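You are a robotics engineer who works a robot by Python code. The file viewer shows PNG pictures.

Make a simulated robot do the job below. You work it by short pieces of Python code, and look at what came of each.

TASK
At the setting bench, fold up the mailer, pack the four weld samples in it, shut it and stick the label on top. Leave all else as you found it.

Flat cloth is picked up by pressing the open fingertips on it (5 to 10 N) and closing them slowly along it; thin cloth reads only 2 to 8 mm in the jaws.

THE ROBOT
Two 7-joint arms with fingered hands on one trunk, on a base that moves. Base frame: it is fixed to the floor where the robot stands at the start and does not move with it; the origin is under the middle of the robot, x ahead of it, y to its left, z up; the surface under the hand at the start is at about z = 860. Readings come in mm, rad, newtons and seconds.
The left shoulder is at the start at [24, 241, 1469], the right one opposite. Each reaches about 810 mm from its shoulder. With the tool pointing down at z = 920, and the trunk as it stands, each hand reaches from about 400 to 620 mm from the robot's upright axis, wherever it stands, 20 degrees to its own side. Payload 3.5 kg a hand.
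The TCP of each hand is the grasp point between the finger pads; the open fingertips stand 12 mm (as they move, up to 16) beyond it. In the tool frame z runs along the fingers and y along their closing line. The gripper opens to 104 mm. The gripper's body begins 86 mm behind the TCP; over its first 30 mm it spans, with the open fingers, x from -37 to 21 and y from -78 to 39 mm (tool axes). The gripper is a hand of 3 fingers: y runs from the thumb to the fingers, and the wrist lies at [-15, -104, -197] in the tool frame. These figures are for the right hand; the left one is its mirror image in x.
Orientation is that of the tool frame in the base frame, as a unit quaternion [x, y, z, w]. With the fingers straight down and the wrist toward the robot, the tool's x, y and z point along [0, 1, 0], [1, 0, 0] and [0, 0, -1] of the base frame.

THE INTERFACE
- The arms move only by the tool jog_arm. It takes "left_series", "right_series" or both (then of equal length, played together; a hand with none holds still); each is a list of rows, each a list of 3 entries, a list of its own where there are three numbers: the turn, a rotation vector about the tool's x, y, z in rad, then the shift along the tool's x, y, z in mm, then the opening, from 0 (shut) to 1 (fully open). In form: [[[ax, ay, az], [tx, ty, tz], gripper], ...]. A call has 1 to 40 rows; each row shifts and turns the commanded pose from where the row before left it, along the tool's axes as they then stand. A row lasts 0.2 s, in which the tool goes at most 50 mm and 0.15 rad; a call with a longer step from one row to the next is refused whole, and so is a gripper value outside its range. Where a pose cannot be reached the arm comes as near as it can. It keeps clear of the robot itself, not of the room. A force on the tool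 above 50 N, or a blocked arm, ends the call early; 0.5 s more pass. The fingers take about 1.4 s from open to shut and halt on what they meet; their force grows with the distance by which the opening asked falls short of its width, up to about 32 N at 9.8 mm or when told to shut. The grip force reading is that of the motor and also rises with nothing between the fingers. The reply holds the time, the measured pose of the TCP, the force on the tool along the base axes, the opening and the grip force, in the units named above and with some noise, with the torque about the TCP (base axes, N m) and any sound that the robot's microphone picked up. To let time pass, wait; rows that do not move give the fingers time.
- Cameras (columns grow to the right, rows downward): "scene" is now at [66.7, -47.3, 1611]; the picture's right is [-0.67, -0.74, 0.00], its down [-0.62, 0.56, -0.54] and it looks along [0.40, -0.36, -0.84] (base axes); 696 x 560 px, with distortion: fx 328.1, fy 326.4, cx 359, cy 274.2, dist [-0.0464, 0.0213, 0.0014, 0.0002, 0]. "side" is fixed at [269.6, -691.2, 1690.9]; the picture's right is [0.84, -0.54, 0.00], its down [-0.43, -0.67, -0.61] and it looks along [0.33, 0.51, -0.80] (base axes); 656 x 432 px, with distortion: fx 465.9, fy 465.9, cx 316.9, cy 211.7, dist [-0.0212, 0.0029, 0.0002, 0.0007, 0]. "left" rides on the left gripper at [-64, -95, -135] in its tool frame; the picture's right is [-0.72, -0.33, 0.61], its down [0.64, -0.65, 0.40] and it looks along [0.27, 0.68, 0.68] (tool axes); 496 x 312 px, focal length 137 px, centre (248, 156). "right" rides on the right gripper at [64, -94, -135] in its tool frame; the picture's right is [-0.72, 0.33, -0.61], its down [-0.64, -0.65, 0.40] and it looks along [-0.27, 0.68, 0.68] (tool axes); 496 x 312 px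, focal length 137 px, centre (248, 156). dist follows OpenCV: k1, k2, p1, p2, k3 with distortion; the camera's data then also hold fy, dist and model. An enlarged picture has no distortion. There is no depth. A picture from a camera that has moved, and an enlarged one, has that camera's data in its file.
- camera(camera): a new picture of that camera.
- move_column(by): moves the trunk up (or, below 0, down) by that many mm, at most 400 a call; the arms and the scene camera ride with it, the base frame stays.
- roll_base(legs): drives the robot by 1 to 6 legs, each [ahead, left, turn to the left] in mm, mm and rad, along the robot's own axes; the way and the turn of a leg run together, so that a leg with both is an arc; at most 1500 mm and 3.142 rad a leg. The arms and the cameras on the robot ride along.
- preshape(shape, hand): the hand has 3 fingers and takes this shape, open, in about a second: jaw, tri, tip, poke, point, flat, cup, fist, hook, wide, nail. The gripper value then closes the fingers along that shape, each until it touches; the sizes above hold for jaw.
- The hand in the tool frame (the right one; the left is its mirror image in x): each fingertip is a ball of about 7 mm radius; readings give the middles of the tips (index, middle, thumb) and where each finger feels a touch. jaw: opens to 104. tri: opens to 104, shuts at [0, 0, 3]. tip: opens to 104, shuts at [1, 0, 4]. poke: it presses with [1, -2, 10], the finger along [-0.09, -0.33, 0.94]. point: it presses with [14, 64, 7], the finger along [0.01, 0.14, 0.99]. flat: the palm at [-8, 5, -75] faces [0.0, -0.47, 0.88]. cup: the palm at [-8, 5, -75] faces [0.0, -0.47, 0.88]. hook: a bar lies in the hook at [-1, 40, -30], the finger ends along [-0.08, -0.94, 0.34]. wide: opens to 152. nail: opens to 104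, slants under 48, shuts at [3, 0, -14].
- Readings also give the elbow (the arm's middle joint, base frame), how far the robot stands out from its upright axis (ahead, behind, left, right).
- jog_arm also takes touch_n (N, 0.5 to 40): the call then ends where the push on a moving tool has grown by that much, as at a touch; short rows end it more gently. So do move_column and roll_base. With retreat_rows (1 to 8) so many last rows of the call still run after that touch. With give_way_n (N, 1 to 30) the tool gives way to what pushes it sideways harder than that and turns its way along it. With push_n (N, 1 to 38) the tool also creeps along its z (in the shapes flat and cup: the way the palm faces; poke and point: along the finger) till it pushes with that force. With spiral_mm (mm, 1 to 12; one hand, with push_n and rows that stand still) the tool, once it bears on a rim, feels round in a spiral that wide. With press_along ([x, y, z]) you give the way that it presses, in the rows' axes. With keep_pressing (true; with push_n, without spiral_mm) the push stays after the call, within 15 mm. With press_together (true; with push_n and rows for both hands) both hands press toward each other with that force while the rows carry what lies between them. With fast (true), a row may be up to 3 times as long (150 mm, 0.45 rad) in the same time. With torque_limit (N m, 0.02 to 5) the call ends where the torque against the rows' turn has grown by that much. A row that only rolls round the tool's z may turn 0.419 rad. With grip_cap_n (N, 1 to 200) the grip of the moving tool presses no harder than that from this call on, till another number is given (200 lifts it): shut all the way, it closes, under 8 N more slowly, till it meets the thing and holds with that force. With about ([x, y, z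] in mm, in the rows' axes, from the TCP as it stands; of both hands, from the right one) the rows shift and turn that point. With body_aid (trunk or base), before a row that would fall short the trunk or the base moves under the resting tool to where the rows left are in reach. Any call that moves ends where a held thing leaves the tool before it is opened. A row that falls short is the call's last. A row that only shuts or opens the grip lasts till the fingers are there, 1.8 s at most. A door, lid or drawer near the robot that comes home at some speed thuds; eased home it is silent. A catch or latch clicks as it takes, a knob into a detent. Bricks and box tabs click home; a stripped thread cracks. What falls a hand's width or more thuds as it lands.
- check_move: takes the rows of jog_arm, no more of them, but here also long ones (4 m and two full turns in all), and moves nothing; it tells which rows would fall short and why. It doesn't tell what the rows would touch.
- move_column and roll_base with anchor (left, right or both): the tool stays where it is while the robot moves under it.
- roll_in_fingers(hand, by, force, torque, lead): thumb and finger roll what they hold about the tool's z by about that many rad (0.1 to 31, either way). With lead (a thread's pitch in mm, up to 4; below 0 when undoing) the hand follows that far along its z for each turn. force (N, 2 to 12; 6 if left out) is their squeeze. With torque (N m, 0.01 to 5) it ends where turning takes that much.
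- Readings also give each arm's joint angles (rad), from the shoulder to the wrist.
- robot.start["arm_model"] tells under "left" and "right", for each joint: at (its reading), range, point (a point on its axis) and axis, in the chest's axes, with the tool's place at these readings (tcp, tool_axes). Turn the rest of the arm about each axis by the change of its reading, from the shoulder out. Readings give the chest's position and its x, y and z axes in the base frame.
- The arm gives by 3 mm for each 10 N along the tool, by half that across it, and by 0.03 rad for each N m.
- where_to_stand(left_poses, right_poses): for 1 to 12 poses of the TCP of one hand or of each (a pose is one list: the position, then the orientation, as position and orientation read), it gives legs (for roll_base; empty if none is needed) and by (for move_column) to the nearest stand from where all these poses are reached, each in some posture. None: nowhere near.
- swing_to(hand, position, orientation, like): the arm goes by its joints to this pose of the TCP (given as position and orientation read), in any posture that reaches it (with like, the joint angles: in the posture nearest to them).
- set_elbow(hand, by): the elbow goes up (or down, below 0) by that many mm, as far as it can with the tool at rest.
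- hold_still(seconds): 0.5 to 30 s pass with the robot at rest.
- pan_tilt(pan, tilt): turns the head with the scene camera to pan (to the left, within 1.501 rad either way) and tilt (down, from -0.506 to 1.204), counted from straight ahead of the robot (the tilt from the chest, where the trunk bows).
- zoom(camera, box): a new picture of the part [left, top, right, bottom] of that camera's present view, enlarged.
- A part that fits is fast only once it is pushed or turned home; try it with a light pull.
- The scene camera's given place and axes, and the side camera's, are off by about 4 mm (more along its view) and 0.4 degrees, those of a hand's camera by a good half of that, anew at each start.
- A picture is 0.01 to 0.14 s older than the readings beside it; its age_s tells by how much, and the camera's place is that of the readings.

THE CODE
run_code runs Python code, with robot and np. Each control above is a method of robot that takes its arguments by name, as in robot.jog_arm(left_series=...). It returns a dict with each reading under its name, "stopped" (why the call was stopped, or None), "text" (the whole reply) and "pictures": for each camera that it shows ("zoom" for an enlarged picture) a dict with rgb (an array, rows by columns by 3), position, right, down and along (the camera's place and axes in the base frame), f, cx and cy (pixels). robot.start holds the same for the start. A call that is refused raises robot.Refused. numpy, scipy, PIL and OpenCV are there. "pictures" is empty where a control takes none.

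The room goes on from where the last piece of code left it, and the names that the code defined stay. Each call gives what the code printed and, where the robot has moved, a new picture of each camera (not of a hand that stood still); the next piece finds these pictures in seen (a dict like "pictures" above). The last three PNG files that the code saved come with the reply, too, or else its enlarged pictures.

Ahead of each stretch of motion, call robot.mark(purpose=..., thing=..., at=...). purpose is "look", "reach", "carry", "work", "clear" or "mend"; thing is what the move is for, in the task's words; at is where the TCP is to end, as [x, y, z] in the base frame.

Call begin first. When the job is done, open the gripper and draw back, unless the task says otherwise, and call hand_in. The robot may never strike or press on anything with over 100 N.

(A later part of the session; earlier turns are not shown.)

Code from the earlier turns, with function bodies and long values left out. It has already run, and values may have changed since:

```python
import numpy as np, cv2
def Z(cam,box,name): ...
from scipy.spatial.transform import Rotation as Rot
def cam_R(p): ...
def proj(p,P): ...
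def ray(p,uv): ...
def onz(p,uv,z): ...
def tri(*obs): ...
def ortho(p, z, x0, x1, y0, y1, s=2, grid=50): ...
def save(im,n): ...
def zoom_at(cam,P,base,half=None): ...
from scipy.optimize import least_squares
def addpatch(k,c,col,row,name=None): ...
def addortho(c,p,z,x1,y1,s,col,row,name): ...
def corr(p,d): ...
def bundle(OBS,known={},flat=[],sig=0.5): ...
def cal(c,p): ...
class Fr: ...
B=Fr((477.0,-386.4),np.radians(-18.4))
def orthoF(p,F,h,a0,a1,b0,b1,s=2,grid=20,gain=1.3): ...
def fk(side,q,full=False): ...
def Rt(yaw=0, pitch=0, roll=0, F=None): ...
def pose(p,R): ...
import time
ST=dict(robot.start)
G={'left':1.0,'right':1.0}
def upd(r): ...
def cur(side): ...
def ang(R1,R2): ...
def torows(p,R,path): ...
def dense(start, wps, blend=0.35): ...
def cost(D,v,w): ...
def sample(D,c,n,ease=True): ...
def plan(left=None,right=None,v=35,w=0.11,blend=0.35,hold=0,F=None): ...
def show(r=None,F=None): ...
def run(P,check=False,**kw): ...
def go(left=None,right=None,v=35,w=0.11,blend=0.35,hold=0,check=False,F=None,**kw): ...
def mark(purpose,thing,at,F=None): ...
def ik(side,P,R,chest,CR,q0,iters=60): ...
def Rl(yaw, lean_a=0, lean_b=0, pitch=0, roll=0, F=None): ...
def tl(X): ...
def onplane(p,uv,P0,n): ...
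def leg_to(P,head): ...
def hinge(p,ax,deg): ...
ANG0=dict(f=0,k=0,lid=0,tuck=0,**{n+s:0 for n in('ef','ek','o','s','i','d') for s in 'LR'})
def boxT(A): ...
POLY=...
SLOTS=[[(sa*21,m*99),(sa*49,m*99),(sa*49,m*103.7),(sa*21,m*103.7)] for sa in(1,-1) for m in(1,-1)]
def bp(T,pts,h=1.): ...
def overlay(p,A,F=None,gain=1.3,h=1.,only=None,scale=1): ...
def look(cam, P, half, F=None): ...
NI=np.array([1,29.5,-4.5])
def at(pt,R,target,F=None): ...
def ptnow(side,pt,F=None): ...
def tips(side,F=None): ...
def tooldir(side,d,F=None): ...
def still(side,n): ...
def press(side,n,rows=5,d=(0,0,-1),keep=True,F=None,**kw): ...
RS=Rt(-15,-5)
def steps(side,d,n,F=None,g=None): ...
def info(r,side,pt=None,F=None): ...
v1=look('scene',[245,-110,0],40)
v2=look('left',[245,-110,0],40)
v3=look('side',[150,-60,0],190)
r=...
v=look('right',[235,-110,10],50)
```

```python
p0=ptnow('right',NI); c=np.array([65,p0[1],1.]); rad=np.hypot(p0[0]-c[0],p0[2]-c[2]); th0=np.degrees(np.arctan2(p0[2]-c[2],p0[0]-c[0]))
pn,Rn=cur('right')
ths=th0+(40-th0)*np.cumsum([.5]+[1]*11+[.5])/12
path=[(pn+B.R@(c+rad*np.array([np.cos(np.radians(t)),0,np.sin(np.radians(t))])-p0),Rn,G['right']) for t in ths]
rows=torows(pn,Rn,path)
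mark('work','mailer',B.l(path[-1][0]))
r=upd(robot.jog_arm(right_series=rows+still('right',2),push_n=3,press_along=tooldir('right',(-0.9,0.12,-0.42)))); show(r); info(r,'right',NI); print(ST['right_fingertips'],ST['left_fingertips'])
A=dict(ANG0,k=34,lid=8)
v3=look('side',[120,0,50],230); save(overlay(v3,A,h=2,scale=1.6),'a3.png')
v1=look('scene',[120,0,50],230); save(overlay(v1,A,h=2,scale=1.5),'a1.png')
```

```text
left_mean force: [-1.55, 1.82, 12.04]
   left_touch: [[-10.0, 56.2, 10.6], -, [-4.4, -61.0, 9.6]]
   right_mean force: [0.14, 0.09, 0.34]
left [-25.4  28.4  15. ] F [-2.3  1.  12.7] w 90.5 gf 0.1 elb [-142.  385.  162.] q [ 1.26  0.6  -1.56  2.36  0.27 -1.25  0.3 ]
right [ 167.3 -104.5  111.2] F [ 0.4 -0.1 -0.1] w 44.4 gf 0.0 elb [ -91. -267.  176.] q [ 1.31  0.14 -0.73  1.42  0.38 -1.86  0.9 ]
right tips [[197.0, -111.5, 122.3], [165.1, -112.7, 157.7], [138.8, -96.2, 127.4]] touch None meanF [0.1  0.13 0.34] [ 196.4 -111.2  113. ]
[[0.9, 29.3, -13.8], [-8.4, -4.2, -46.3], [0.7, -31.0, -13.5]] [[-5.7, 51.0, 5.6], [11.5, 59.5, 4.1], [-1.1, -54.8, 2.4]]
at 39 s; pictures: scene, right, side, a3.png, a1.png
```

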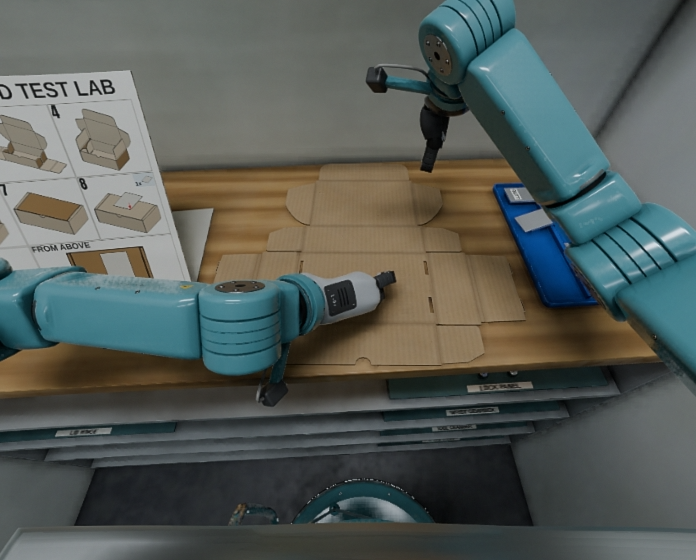

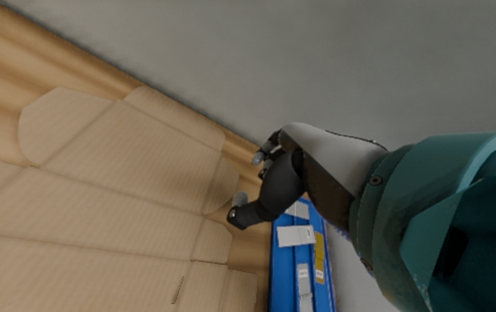

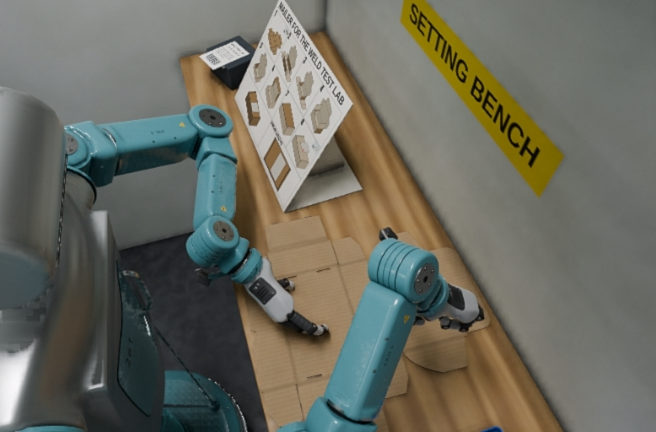

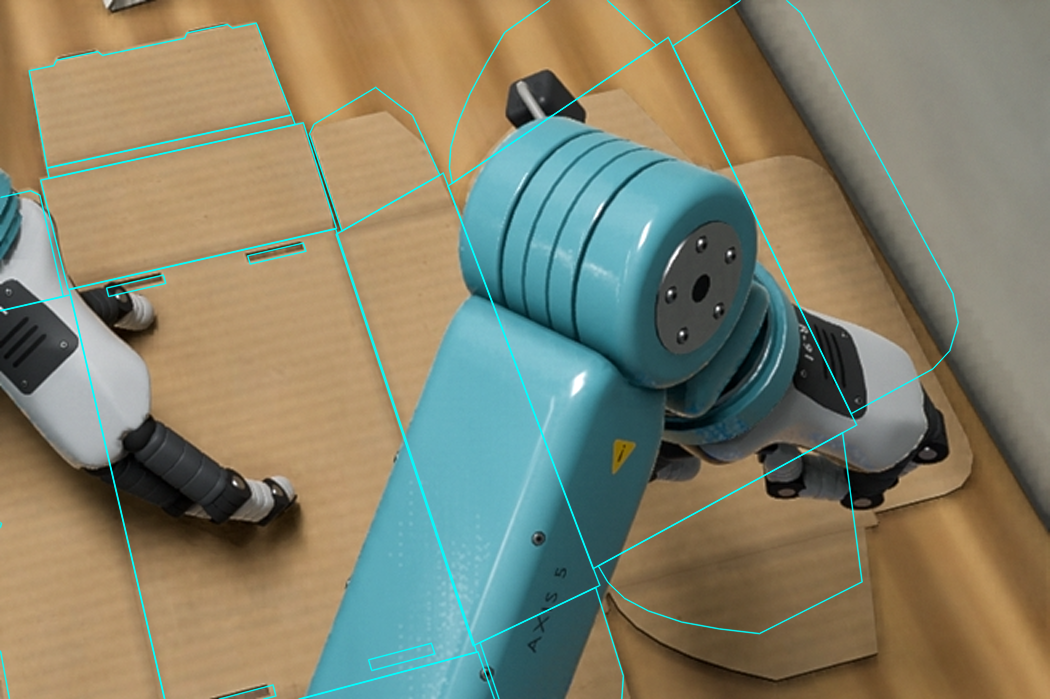

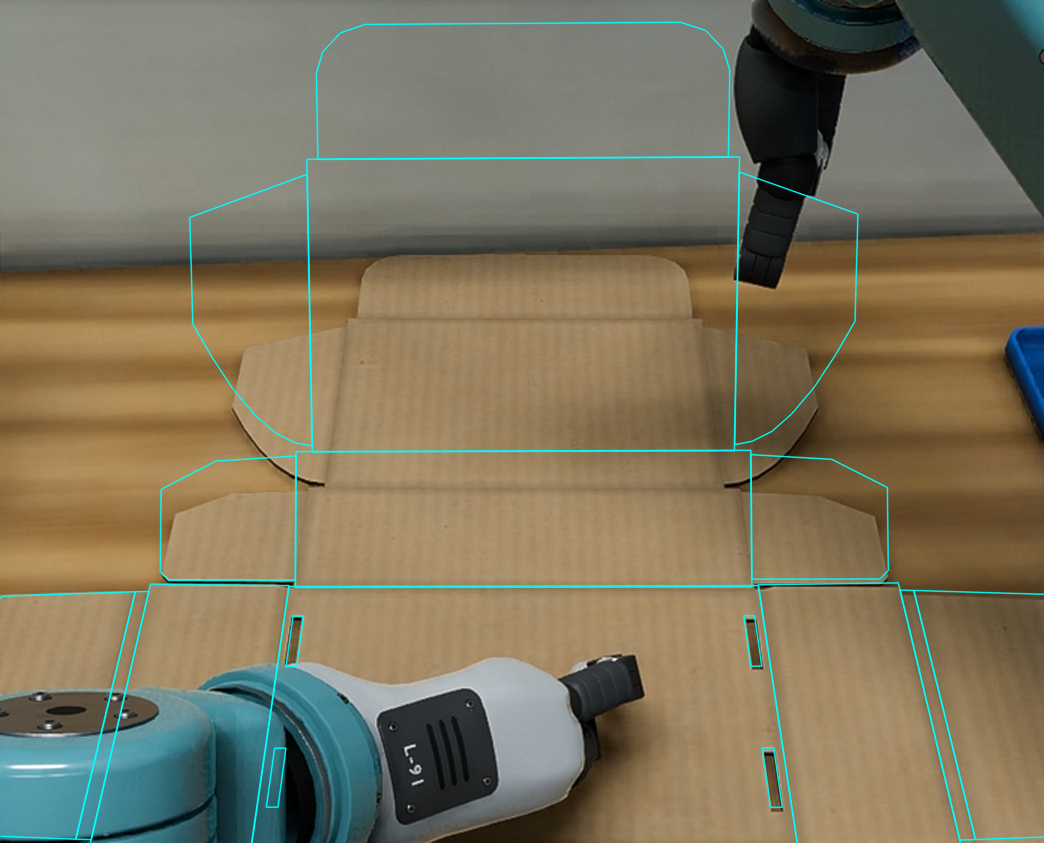

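```python
from scipy.ndimage import map_coordinates, gaussian_filter
from matplotlib.path import Path as MPath
```

```text
Traceback (most recent call last):
  File "code26", line 3, in <module>
    from matplotlib.path import Path as MPath
ModuleNotFoundError: No module named 'matplotlib'
at 39 s; pictures: none, as the robot has not moved
```

```python
def inpoly(q,pl):
    pl=np.array(pl,float); x,y=q[:,0,None],q[:,1,None]; a=pl; b=np.roll(pl,-1,0)
    c=((a[:,1]>y)!=(b[:,1]>y))&(x<(b[:,0]-a[:,0])*(y-a[:,1])/(b[:,1]-a[:,1]+1e-12)+a[:,0])
    return c.sum(1)%2==1
CREASE={'base':[0,1,2,3],'f':[0],'k':[0],'lid':[0],'tuck':[0]}
def samples(step=7):
    S=[]
    for k,pl in list(POLY.items())+[('slot',s) for s in SLOTS]:
        pl=np.array(pl,float); n=len(pl); area=np.sum(pl[:,0]*np.roll(pl[:,1],-1)-np.roll(pl[:,0],-1)*pl[:,1])
        for i in range(n):
            a,b=pl[i],pl[(i+1)%n]; L=np.linalg.norm(b-a)
            if L<4: continue
            t=(b-a)/L; nin=np.array([-t[1],t[0]])*np.sign(area)*(-1 if k=='slot' else 1)
            for s in (np.arange(max(1,int(L/step)))+.5)/max(1,int(L/step)):
                q=a+(b-a)*s; out=q-nin*0.9
                crease=k!='slot' and any(inpoly(out[None],p2)[0] for k2,p2 in POLY.items() if k2!=k)
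                S.append(('base' if k=='slot' else k,q,t,nin,crease))
    return S
SAM=samples()
def fit(pics,A,F,free,pose=True,Ss=(7,4,2.5,1.5),skip=(),verbose=True,tilt=False):
    A=dict(A); o=F.o[:2].copy(); yaw=F.yaw
    SS=[s for s in SAM if not s[4] and s[0] not in skip]
    keys=np.array([s[0] for s in SS]); Q=np.array([s[1] for s in SS]); Tg=np.array([s[2] for s in SS]); Nn=np.array([s[3] for s in SS])
    def pts(A,Fx,Qs,h,ks):
        T=boxT(A); M=np.array([T[k] for k in ks]); P=np.c_[Qs,h,np.ones(len(Qs))]
        return Fx.w(np.einsum('nij,nj->ni',M,P)[:,:3])
    ims=[gaussian_filter(p['rgb'].astype(float),(0.8,0.8,0)) for p in pics]
    for S in Ss:
        Fx=Fr(o,yaw); T=boxT(A); M=[]
        for p,im in zip(pics,ims):
            cl=Fx.l(p['position']); Ti={k:np.linalg.inv(T[k]) for k in T}
            h=np.array([2. if (Ti[k]@np.r_[cl,1])[2]>1 else 0. for k in keys])
            P=pts(A,Fx,Q,h,keys); Pl=Fx.l(P); vis=((P-p['position'])@p['along'])>30
            for k,pl in POLY.items():
                c=(Ti[k]@np.r_[cl,1])[:3]; q=(np.c_[Pl,np.ones(len(Pl))]@Ti[k].T)[:,:3]
                s=(1-c[2])/(q[:,2]-c[2]+1e-9); x=c+s[:,None]*(q-c); dist=(1-s)*np.linalg.norm(q-c,axis=1)
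                vis&=~((s>0)&(dist>1.5)&(keys!=k)&inpoly(x[:,:2],pl))
            uv=proj(p,P); t2=proj(p,pts(A,Fx,Q+Tg,h,keys))-uv; i2=proj(p,pts(A,Fx,Q+Nn,h,keys))-uv
            mmpx=((P-p['position'])@p['along'])/p['f']; t2/=np.linalg.norm(t2,axis=1)[:,None]+1e-9
            n2=np.c_[-t2[:,1],t2[:,0]]; sg=np.sum(n2*i2,1); n2*=np.sign(sg)[:,None]
            H,W=im.shape[:2]; vis&=(uv[:,0]>5)&(uv[:,0]<W-6)&(uv[:,1]>5)&(uv[:,1]<H-6)&(np.abs(sg)*mmpx>0.12)
            for j in np.where(vis)[0]:
                w=int(max(2,S/mmpx[j]))+3; d=np.arange(-w,w+1.)
                g=uv[j]+d[:,None,None]*n2[j]+np.arange(-3,4)[None,:,None]*t2[j]
                pr=np.stack([map_coordinates(im[...,c],[g[...,1],g[...,0]],order=1,mode='nearest').mean(1) for c in range(3)],-1)
                gr=np.linalg.norm(np.log(pr[2:]+12)-np.log(pr[:-2]+12),axis=1); ins=pr[np.minimum(np.arange(len(gr))+4,len(pr)-1)]
                ok=(ins[:,0]>ins[:,2]*1.2)&(ins[:,0]<ins[:,2]*2.1)&(ins[:,0]>45)&(ins[:,0]>ins[:,1]*1.05)
                sc_=np.minimum(gr,0.35+0.1*gr)*ok*np.exp(-.5*(d[1:-1]*mmpx[j]/S)**2); b=np.argmax(sc_)
                if sc_[b]>0.05: M.append((p,j,h[j],uv[j]+d[1+b]*n2[j],n2[j],mmpx[j]))
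        grp=[]
        for p in pics:
            m=[x for x in M if x[0] is p]
            if m: grp.append((p,np.array([x[1] for x in m]),np.array([x[2] for x in m]),np.array([x[3] for x in m]),np.array([x[4] for x in m]),np.array([x[5] for x in m])))
        def res(v):
            A2=dict(A); A2.update(dict(zip(free,v[3:]))); Fx=Fr(v[:2],v[2]/100) if pose else F
            r=[np.sum((proj(p,pts(A2,Fx,Q[j],h,keys[j]))-u)*n,1)*m for p,j,h,u,n,m in grp]
            return np.concatenate(r+[(v-v0)*0.02])
        v0=np.r_[o,yaw*100,[A[k] for k in free]]
        s=least_squares(res,v0,loss='cauchy',f_scale=max(0.5,S/4),max_nfev=12)
        if pose: o=s.x[:2]; yaw=s.x[2]/100
        A.update(dict(zip(free,s.x[3:])))
    Fx=Fr(o,yaw)
    if verbose: print('fit n',len(M),'med',np.median(np.abs(s.fun)).round(2),'pose in B0',B0.l(Fx.o)[:2].round(1),'yaw',round(np.degrees(Fx.yaw-B0.yaw),2),{k:round(float(A[k]),1) for k in free})
    return A,Fx
B0=Fr((477.0,-386.4),np.radians(-18.4))
v1=look('scene',[60,0,0],290); v3=look('side',[80,0,0],260); v2=look('right',[170,-20,0],170)
t=time.time(); A,F1=fit([v1,v3,v2],ANG0,B,['k','lid','dR'],Ss=(4,2.5,1.5)); print(time.time()-t)
save(overlay(v1,A,F1,h=2,scale=1.5),'a1.png'); save(overlay(v2,A,F1,h=2,scale=2,only=['k','lid','dR','tuck','ekR']),'a2.png')
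```

```text
fit n 552 med 0.03 pose in B0 [-1.4  0.5] yaw -0.35 {'k': 1.1, 'lid': -1.3, 'dR': 0.7}
1.2958242893218994
at 43 s; pictures: a1.png, a2.png
```

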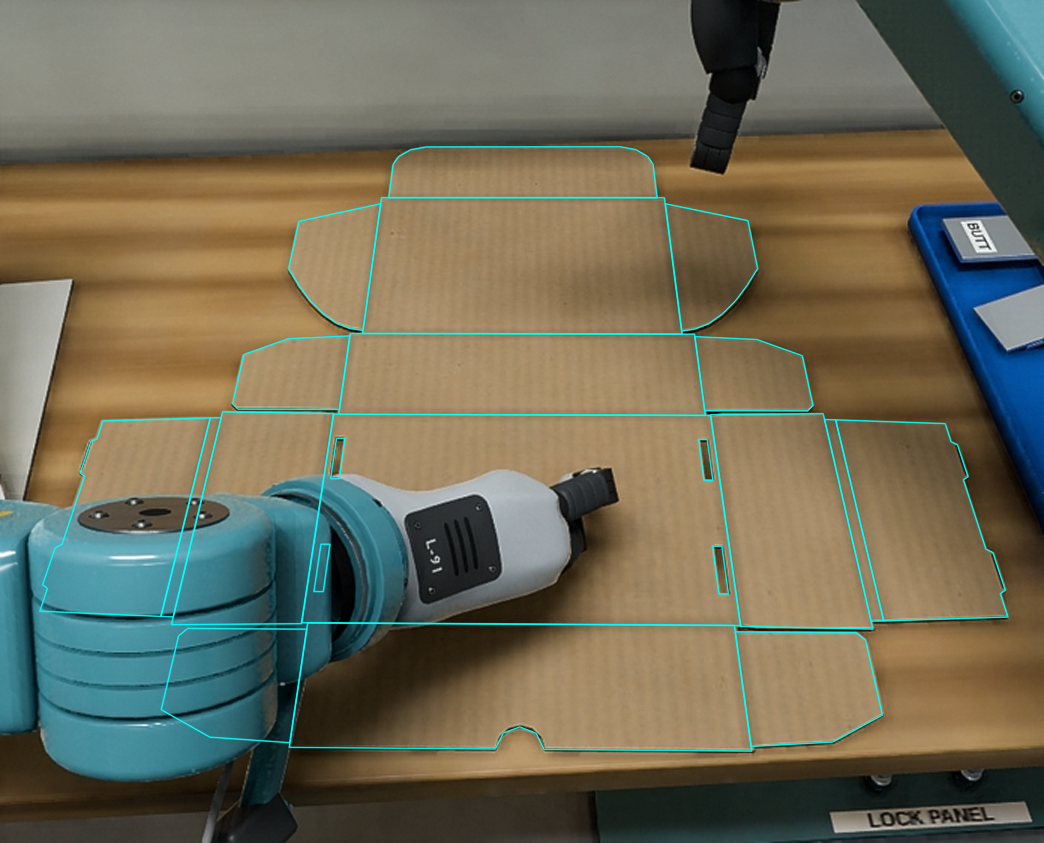

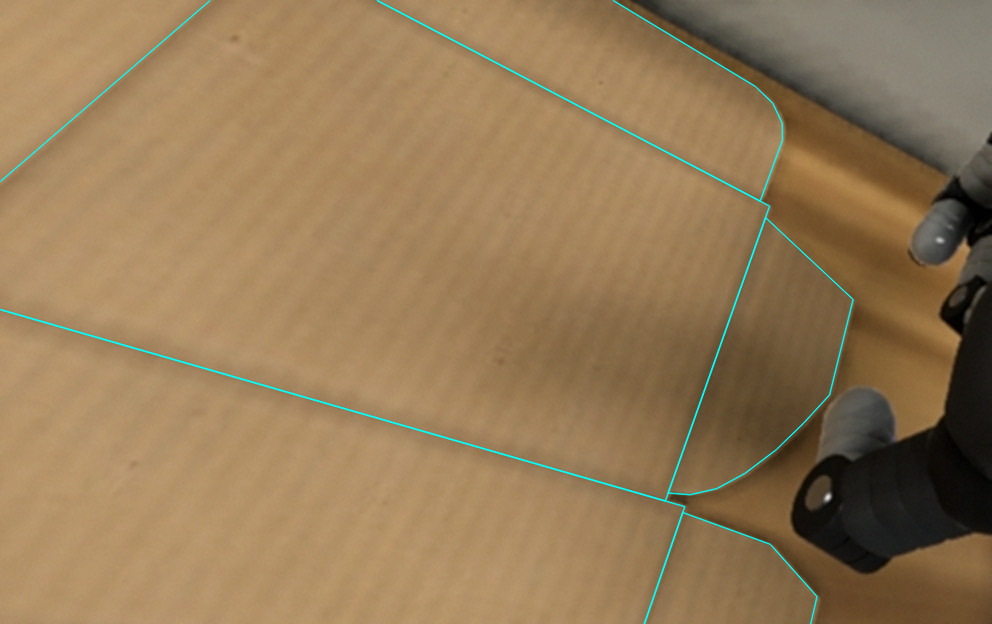

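```python
B=F1; A=dict(ANG0)
RS=Rt(-17,-4)
tg=at(NI,RS,[256,-114,2.5])
mark('mend','mailer',tg)
r=go(right=[(tg+[-2,0,35],RS),(tg,RS)])
r=press('right',3,rows=5,keep=False); info(r,'right',NI)
d=ptnow('right',NI); e=np.array([246.8,-112.0,0]); u=np.array([-0.956,0.292,0]); L=(e-d)@u+1.5; print(L)
r=upd(robot.jog_arm(right_series=steps('right',u*L,5)+still('right',3),push_n=3,press_along=tooldir('right',(0,0,-1)))); show(r); info(r,'right',NI); print(ST['right_fingertips'])
```

```text
left_touch: [[-10.0, 55.6, 10.0], -, [-4.4, -60.7, 9.1]]
left [-23.9  27.6  15.1] F [-1.6 -0.  12. ] w 90.7 gf 0.0 elb [-143.  384.  162.] q [ 1.26  0.6  -1.56  2.36  0.26 -1.25  0.3 ]
right [ 226.  -104.6   -0.7] F [-0.8 -0.5 -0.4] w 44.4 gf 0.0 elb [ -95. -248.  163.] q [ 1.28  0.09 -0.89  1.    0.36 -1.44  0.95]
   left_mean force: [-1.28, 1.33, 11.63]
   left_touch: [[-9.9, 56.4, 10.0], -, [-4.1, -60.8, 8.8]]
   right_mean force: [-0.15, -0.14, 0.93]
   right_touch: [[4.9, 25.4, -7.3], -, [-3.4, -24.8, -5.6]]
left [-23.9  27.6  15. ] F [-1.   0.3 11.7] w 90.1 gf 0.0 elb [-143.  384.  162.] q [ 1.26  0.6  -1.56  2.36  0.26 -1.25  0.3 ]
right [ 227.4 -105.6   -3.8] F [-0.5 -1.4  2.9] w 43.8 gf 0.1 elb [ -94. -248.  166.] q [ 1.28  0.09 -0.89  0.99  0.36 -1.43  0.95]
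right tips [[256.0, -113.6, 8.1], [223.9, -113.3, 42.7], [198.9, -96.1, 11.7]] touch [[4.9, 25.4, -7.3], None, [-3.4, -24.8, -5.6]] meanF [-0.1  -0.18  0.93] [ 256.1 -113.4   -1.3]
10.78544587997252
   left_mean force: [-1.86, 0.32, 12.05]
   left_touch: [[-9.3, 56.3, 11.0], -, [-3.7, -61.6, 8.4]]
   right_mean force: [5.07, -2.18, 3.18]
   right_touch: [[-0.5, 28.1, -8.4], -, -]
left [-23.9  27.6  15.4] F [-1.7  0.3 12. ] w 90.5 gf 0.1 elb [-143.  384.  162.] q [ 1.26  0.6  -1.56  2.36  0.26 -1.25  0.3 ]
right [ 218.1 -102.3   -4.5] F [ 6.4 -1.4  2. ] w 46.2 gf 0.0 elb [ -95. -257.  155.] q [ 1.25  0.11 -0.9   1.06  0.35 -1.46  0.98]
right tips [[250.4, -111.1, 6.5], [214.4, -110.1, 41.9], [189.4, -92.9, 12.9]] touch [[-0.5, 28.1, -8.4], None, None] meanF [ 5.5  -0.43  3.18] [ 246.8 -110.    -1.9]
[[1.0, 32.7, -13.1], [-8.4, -4.2, -46.3], [0.7, -31.3, -15.4]]
at 49 s; pictures: scene, right, side
```

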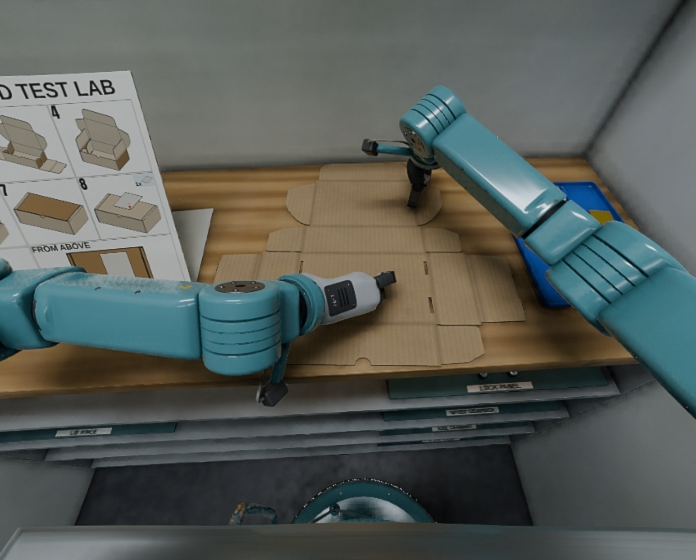

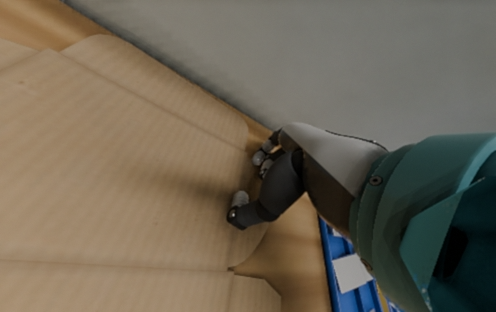

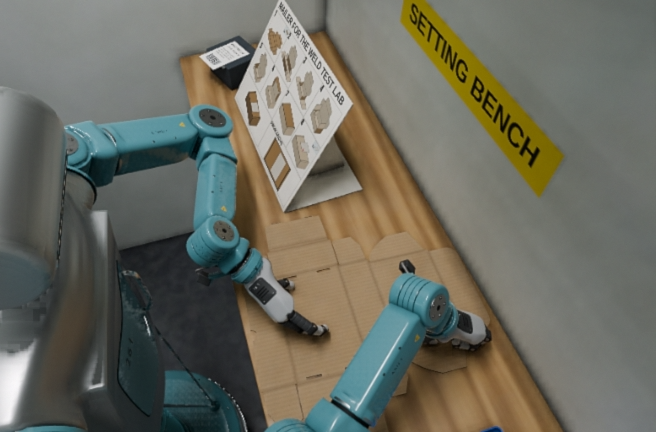

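```python
def hinge_path(side,c,axis,angs,rot=1.0,pt=(0,0,0),F=None):
    F=F or B; p,R=cur(side); C=F.w(c); ax=F.R@np.array(axis,float); pt=np.array(pt,float); P0=p+R@pt; out=[]
    for t in angs:
        Q=Rot.from_rotvec(ax*np.radians(t)).as_matrix(); Rn=Rot.from_rotvec(ax*np.radians(t*rot)).as_matrix()@R
        out.append((C+Q@(P0-C)-Rn@pt,Rn,G[side]))
    return out
def ramp(tot,n): w=np.array([.6]+[1]*(n-2)+[.6]); return tot*np.cumsum(w)/w.sum()
mark('work','mailer',[170,-104,108])
for dth,n in((12,6),(16,6),(17,6)):
    p0=ptnow('right',NI); th=np.degrees(np.arctan2(p0[2]-1,p0[0]-66.5))
    rows=torows(*cur('right'),hinge_path('right',[66.5,0,1],[0,-1,0],ramp(dth,n),0.85,NI))
    t=np.radians(max(th,0))
    r=upd(robot.jog_arm(right_series=rows+still('right',2),push_n=4,press_along=tooldir('right',(-0.97*np.cos(t),0.22,-0.97*np.sin(t)))))
    info(r,'right',NI); p0=ptnow('right',NI); f=np.array(r['right_mean force'])@B.R
    print('  ang',np.degrees(np.arctan2(p0[2]-1,p0[0]-66.5)).round(1),'rad',np.hypot(p0[2]-1,p0[0]-66.5).round(1),'M',(-(p0[0]-66.5)*(f[2]-.2)+(p0[2]-1)*f[0]).round(0),r['stopped'])
    if not r.get('right_touch') or r['stopped']: break
show(r)
v3=look('side',[120,0,50],230); v1=look('scene',[120,0,50],230)
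save(overlay(v3,dict(A,k=38,lid=10),h=2,scale=1.6),'a3.png'); save(overlay(v1,dict(A,k=38,lid=10),h=2,scale=1.5),'a1.png')
```

```text
right tips [[244.4, -110.7, 44.9], [207.0, -110.9, 72.2], [187.9, -93.3, 38.2]] touch [[-3.4, 23.4, -8.4], None, None] meanF [ 3.11 -2.04 -0.19] [ 246.3 -111.1   34.4]
  ang 10.5 rad 182.9 M 174.0 None
right tips [[216.0, -108.3, 89.0], [171.7, -108.2, 107.4], [161.1, -90.4, 70.0]] touch None meanF [-0.56 -0.49 -0.02] [ 218.8 -108.2   79.9]
  ang 27.4 rad 171.5 M -11.0 None
   left_mean force: [-1.62, 2.22, 12.22]
   left_touch: [[-9.3, 55.8, 9.4], -, [-3.5, -61.1, 9.2]]
   right_mean force: [-0.69, -0.28, -0.02]
left [-24.5  28.   14.6] F [-1.6  1.2 12.7] w 90.3 gf 0.0 elb [-140.  385.  162.] q [ 1.26  0.6  -1.56  2.36  0.26 -1.25  0.3 ]
right [ 193.4 -100.5   66.2] F [0.7 1.3 0.6] w 44.1 gf 0.0 elb [-121. -306.  126.] q [ 1.12  0.28 -0.94  1.65  0.05 -1.54  1.21]
at 56 s; pictures: scene, right, side, a3.png, a1.png
```

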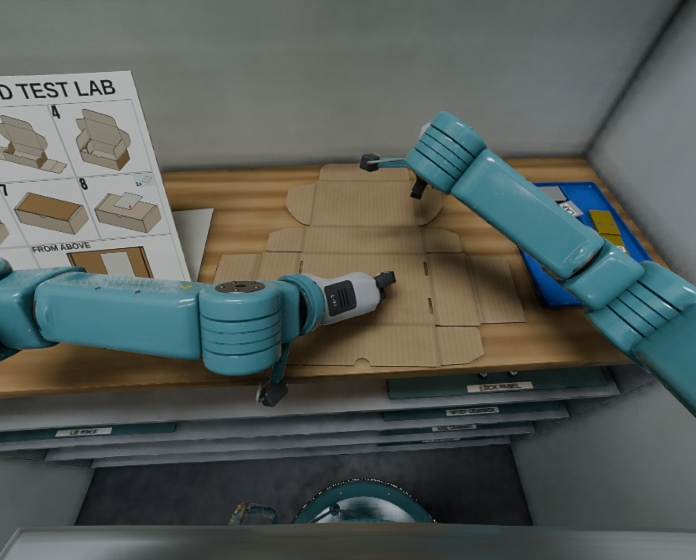

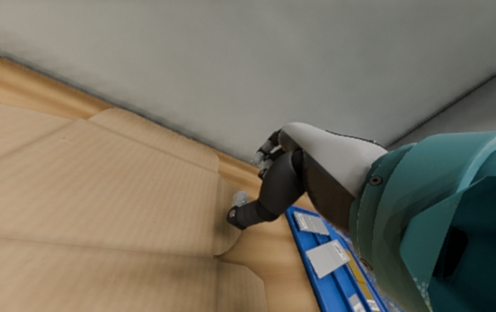

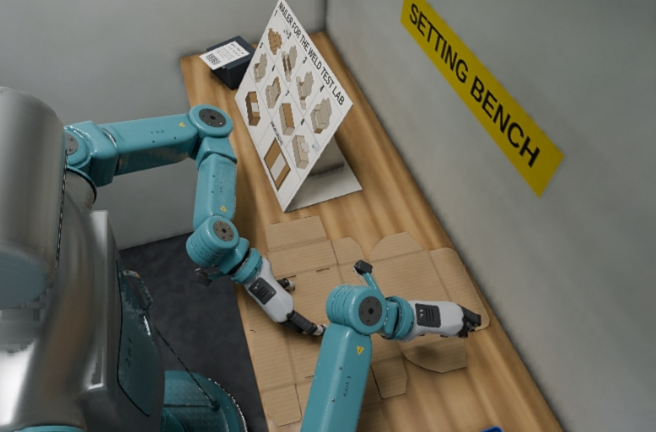

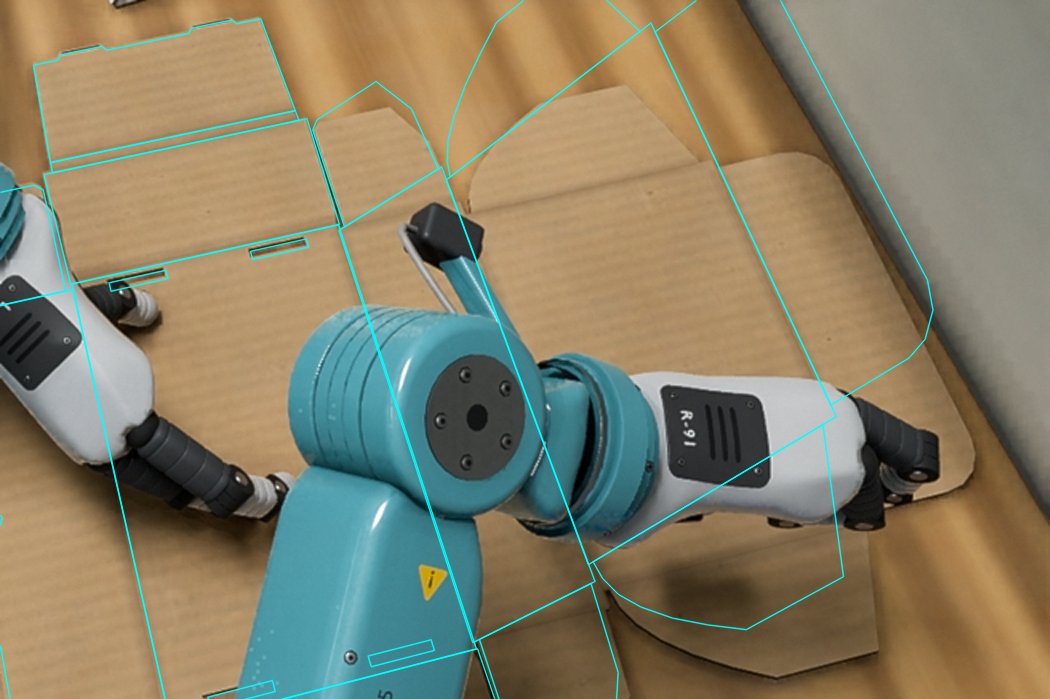

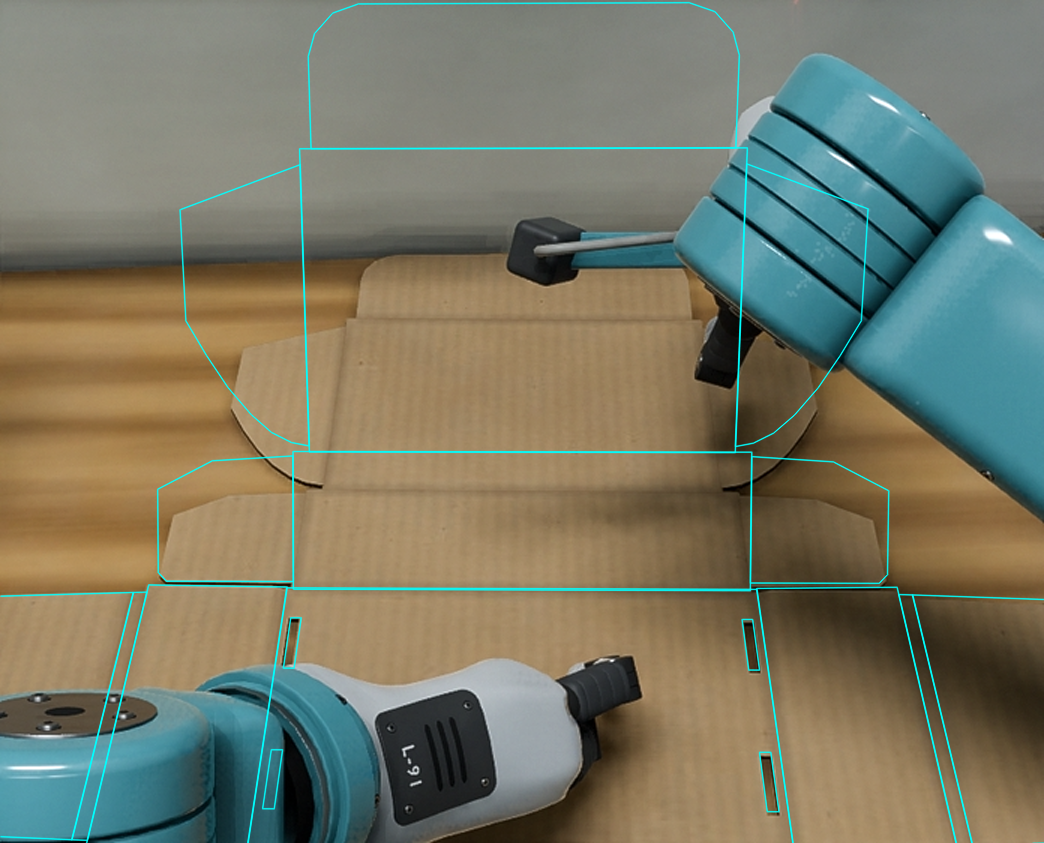

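```python
RF=Rt(-45,0,0)
FT=np.array([0,106,-20.])
tg=at(FT,RF,[-10,8,52])
mark('reach','mailer',tg)
p,R=cur('left')
r=go(left=[(B.l(p)+[-8,8,25],R),(tg,RF)])
r=upd(robot.preshape(shape='flat',hand='left')); G['left']=1.0
r=upd(robot.preshape(shape='hook',hand='right')); G['right']=1.0
print(ST['left_fingertips'],ST['right_fingertips'],ST['left_gripper_width'],ST['right_gripper_width']); print(tips('left'),tips('right'))
```

```text
left [-85.5  85.   28.1] F [-0.1 -0.3 -0.2] w 95.3 gf 0.1 elb [-183.  442.  174.] q [ 1.19  0.83 -1.25  2.47  0.83 -1.32  0.76]
right [ 195.9 -101.2   65.1] F [ 0.1 -1.   0.3] w 44.1 gf 0.0 elb [-118. -304.  123.] q [ 1.12  0.28 -0.94  1.65  0.05 -1.54  1.21]
[[-10.8, 92.9, -20.3], [10.8, 105.8, -19.6], [-41.0, 57.6, -47.5]] [[7.3, 34.0, -15.7], [-9.9, 39.1, -8.5], [48.0, 48.5, -41.6]] 0.0 40.3
[[-27.2  11.6  47.1]
 [ -2.8  17.7  46.2]
 [-73.2  15.   74.9]] [[ 223.3 -104.4   91.2]
 [ 225.7 -122.2   84. ]
 [ 238.7  -70.3  124.9]]
at 62 s; pictures: scene, right, left, side
```

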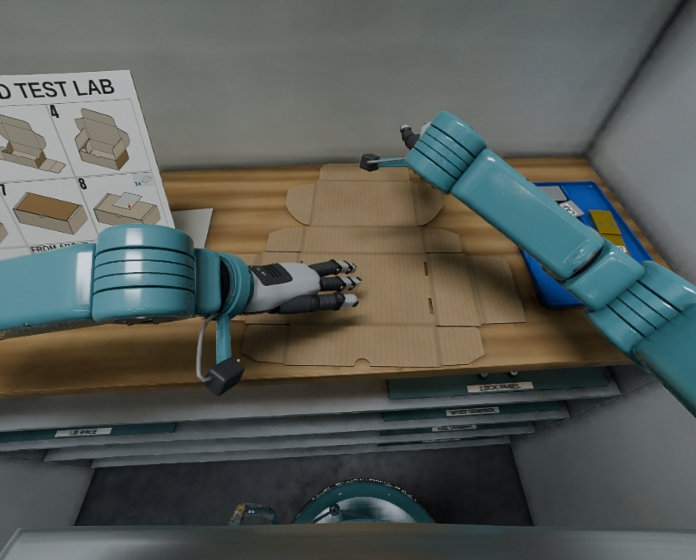

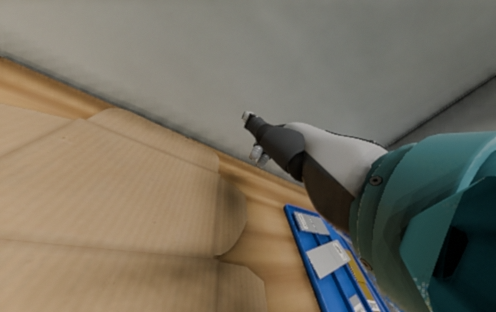

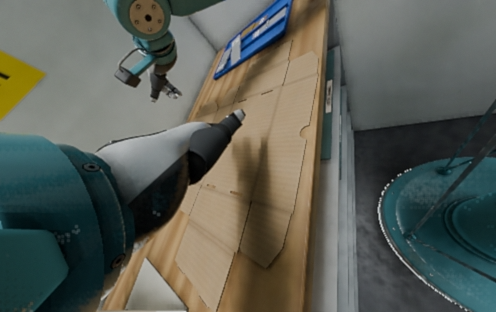

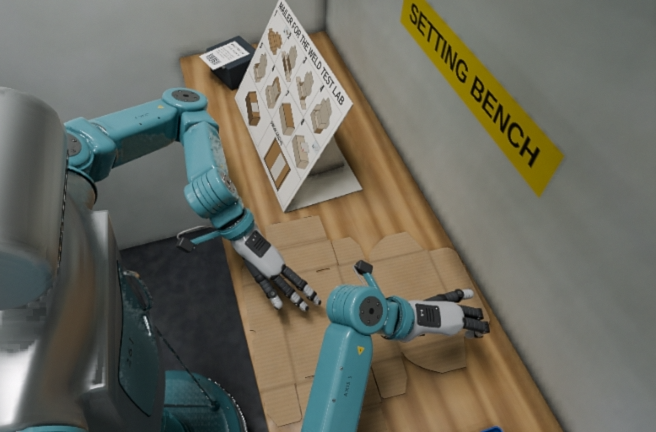

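```python
mark('reach','mailer',[-85,85,28])
r=upd(robot.preshape(shape='jaw',hand='right')); G['right']=1.0
r=upd(robot.roll_base(legs=[[-145,0,0]],anchor='left')); show(r)
print(ST['left_fingertips'],ST['right_fingertips'])
FI=np.array(ST['left_fingertips'][0]); FM=np.array(ST['left_fingertips'][1]); FT=(FI+FM)/2
RF=Rt(-70,0,0); print((np.array(ST['left_fingertips'])@RF.T@B.R).round(1))
r=go(left=[(at(FT,RF,[-15,20,14]),RF)])
mark('work','mailer',at(FT,RF,[-15,20,9]))
r=press('left',8,rows=6,keep=False); info(r,'left'); print(ST['left_fingertips'])
```

```text
left [-85.9  84.8  27.6] F [-1.  -0.1  0.3] w 0.0 gf 0.1 elb [-292.  406.  187.] q [ 1.31  0.68 -1.21  1.9   1.05 -1.14  0.36]
right [  49.2 -102.    65.5] F [-0.2 -0.4 -0.4] w 96.1 gf 0.0 elb [-266. -305.  126.] q [ 1.12  0.28 -0.94  1.65  0.05 -1.54  1.21]
[[-10.8, 92.9, -20.3], [10.8, 105.8, -19.6], [-41.0, 57.6, -47.5]] [[5.6, 54.4, 3.6], [-10.4, 59.8, 3.6], [-0.4, -58.6, 0.7]]
[[ 21.6 -91.   20.3]
 [ 46.3 -95.7  19.6]
 [-18.8 -68.1  47.5]]
left [-48.8 113.   -7. ] F [ 0.2 -0.6 -0.1] w 0.0 gf 0.1 elb [-288.  394.  182.] q [ 1.29  0.63 -1.19  1.51  1.5  -1.06 -0.51]
right [  49.8 -101.9   65.4] F [ 0.  -0.7 -0.1] w 96.1 gf 0.1 elb [-266. -305.  126.] q [ 1.12  0.28 -0.94  1.65  0.05 -1.54  1.21]
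   left_mean force: [0.19, 1.22, 3.29]
   left_touch: [-, [10.3, 108.7, -17.8], -]
   right_mean force: [0.03, -0.08, 0.23]
left [-47.3 112.5 -17.3] F [-0.6  2.7  4.5] w 95.9 gf 0.1 elb [-285.  392.  176.] q [ 1.26  0.64 -1.18  1.5   1.49 -1.03 -0.53]
right [  49.4 -101.8   65.6] F [ 0.3 -0.4  0. ] w 96.1 gf 0.0 elb [-266. -305.  126.] q [ 1.12  0.28 -0.94  1.65  0.05 -1.54  1.21]
left tips [[-25.3, 17.2, 12.7], [-0.9, 13.6, 8.1], [-66.5, 45.1, 31.2]] touch [None, [10.3, 108.7, -17.8], None] meanF [-0.21  1.22  3.29] 
[[-11.9, 97.6, -28.3], [9.8, 109.2, -23.4], [-41.0, 57.6, -47.5]]
at 70 s; pictures: scene, right, left, side
```

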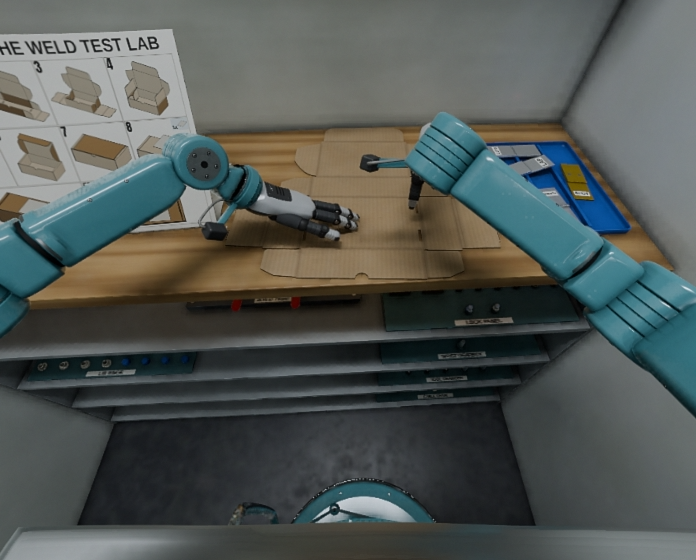

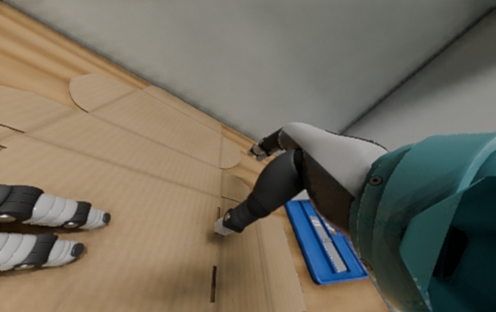

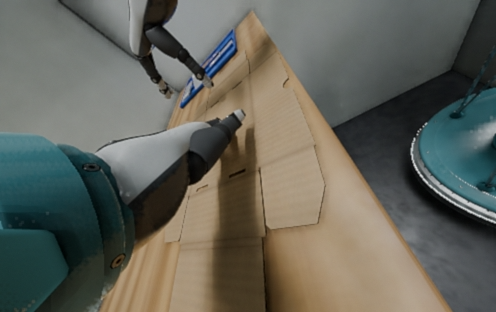

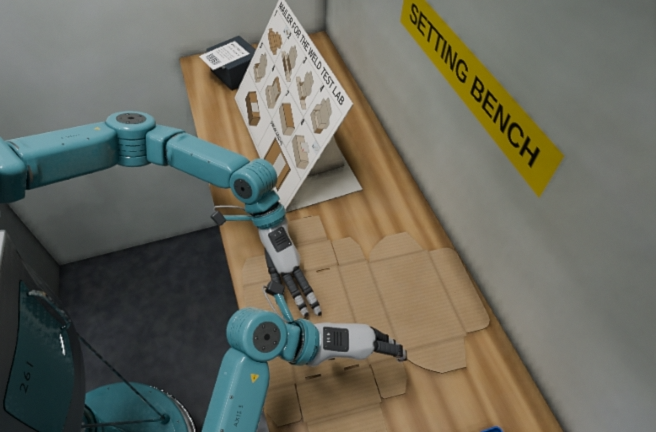

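```python
FM=np.array([9.8,109.2,-23.4]); FI=np.array([-11.9,97.6,-28.3])
p,R=cur('left'); P0=p+R@FM
path=[]
for t in (0.35,0.7,1,1,1):
    Rn=R@Rot.from_euler('y',11*t,degrees=True).as_matrix(); path.append((P0-Rn@FM,Rn,G['left']))
R1_=path[-1][1]
for t in ramp(1,12):
    Rn=Rot.from_euler('z',3.85*t,degrees=True).as_matrix()@R1_; path.append((P0+B.R@np.array([-95*t,-6*t,0])-Rn@FM,Rn,G['left']))
mark('work','mailer',B.l(path[-1][0]))
dn=[float(x) for x in R1_.T@np.array([0,0,-1.])]
r=upd(robot.jog_arm(left_series=torows(p,R,path)+still('left',2),push_n=7,press_along=dn)); show(r); info(r,'left')
F2=Fr(B.w([-95,-6,0]),B.yaw+np.radians(3.85))
v1=look('scene',[60,0,0],290,F2); v3=look('side',[80,0,0],260,F2)
A,F2=fit([v1,v3],ANG0,F2,[],Ss=(12,7,4,2.5,1.5))
save(overlay(v1,A,F2,h=2,scale=1.5),'a1.png')
```

```text
left_mean force: [2.18, -0.86, 7.14]
   left_touch: [[-11.4, 96.2, -18.9], [9.0, 106.2, -15.7], -]
   right_mean force: [0.2, -0.48, 0.09]
left [-142.1  103.3  -15.6] F [ 2.3 -1.1  7.3] w 95.9 gf 0.0 elb [-339.  441.  161.] q [ 1.11  0.84 -1.22  2.13  0.93 -1.    0.03]
right [  49.6 -102.    65.6] F [ 0.3 -0.6 -0.6] w 96.1 gf 0.0 elb [-266. -305.  126.] q [ 1.12  0.28 -0.94  1.65  0.05 -1.54  1.21]
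left tips [[-117.6, 9.3, 9.1], [-93.9, 9.2, 9.9], [-164.5, 31.4, 24.3]] touch [[-11.4, 96.2, -18.9], [9.0, 106.2, -15.7], None] meanF [ 2.34 -0.11  7.14] 
fit n 120 med 0.64 pose in B0 [-103.5   -5. ] yaw 5.48 {}
at 77 s; pictures: scene, left, side, a1.png
```

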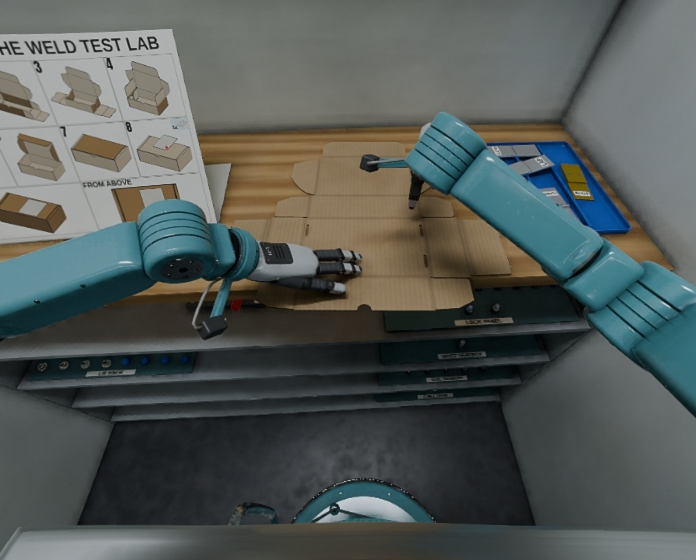

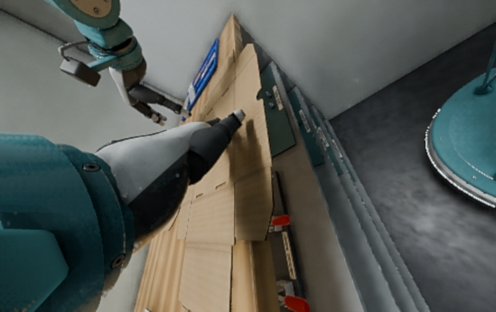

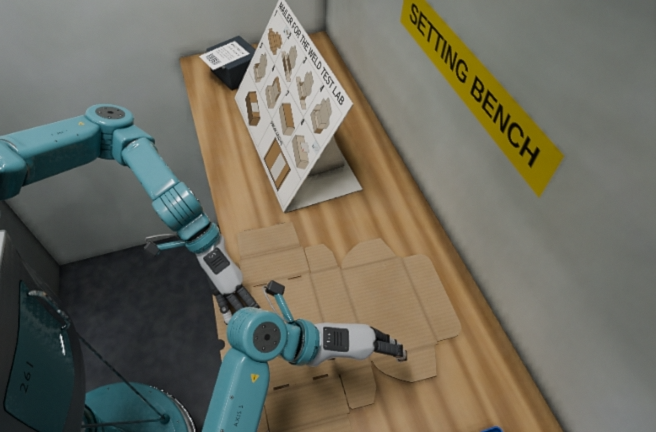

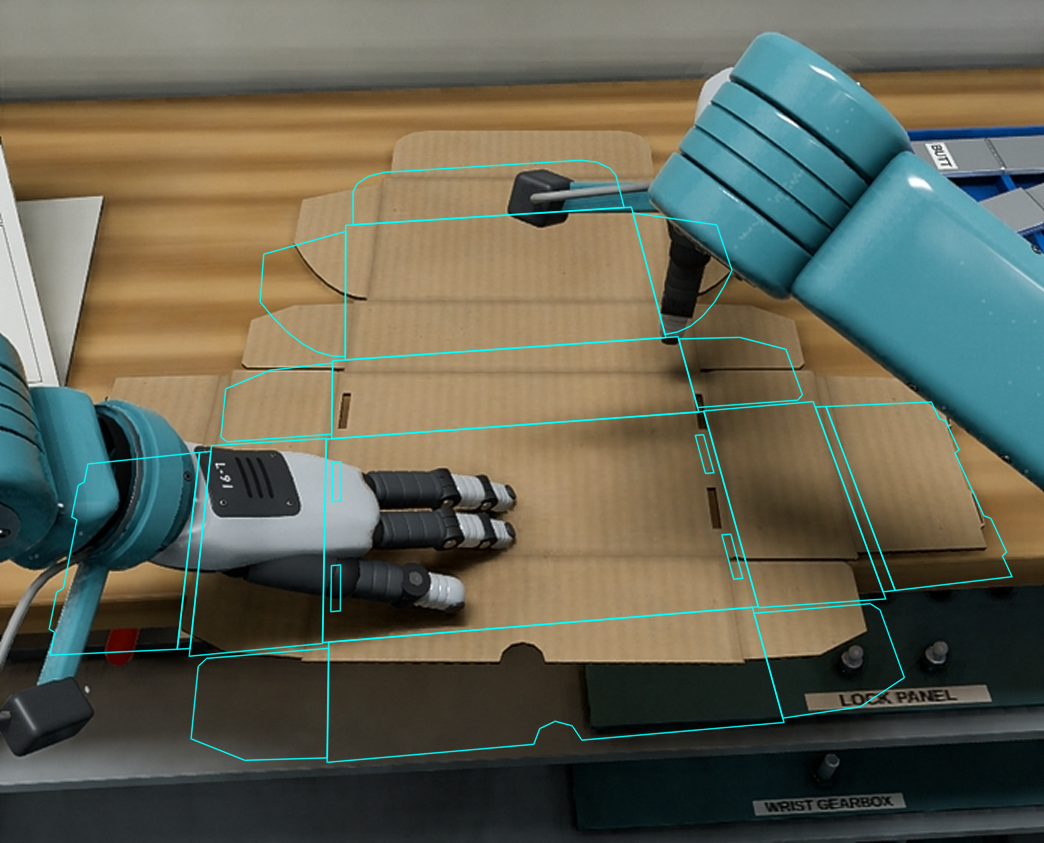

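```python
F2=Fr(B.w([-52,-3,0]),B.yaw)
A,F2=fit([v1,v3],ANG0,F2,[],Ss=(10,6,4,2.5,1.5))
save(overlay(v1,A,F2,h=2,scale=1.5),'a1.png')
B=F2
vs=look('scene',[-60,0,0],420)
save(orthoF(vs,B,0,-160,0,-400,400,1.5,20),'a2.png')
print(tips('left'))
```

```text
fit n 502 med 0.01 pose in B0 [-61.5  -1.5] yaw -0.19 {}
[[ -57.4   11.8    9.1]
 [ -33.7   11.7    9.9]
 [-104.2   34.1   24.3]]
at 79 s; pictures: a1.png, a2.png
```

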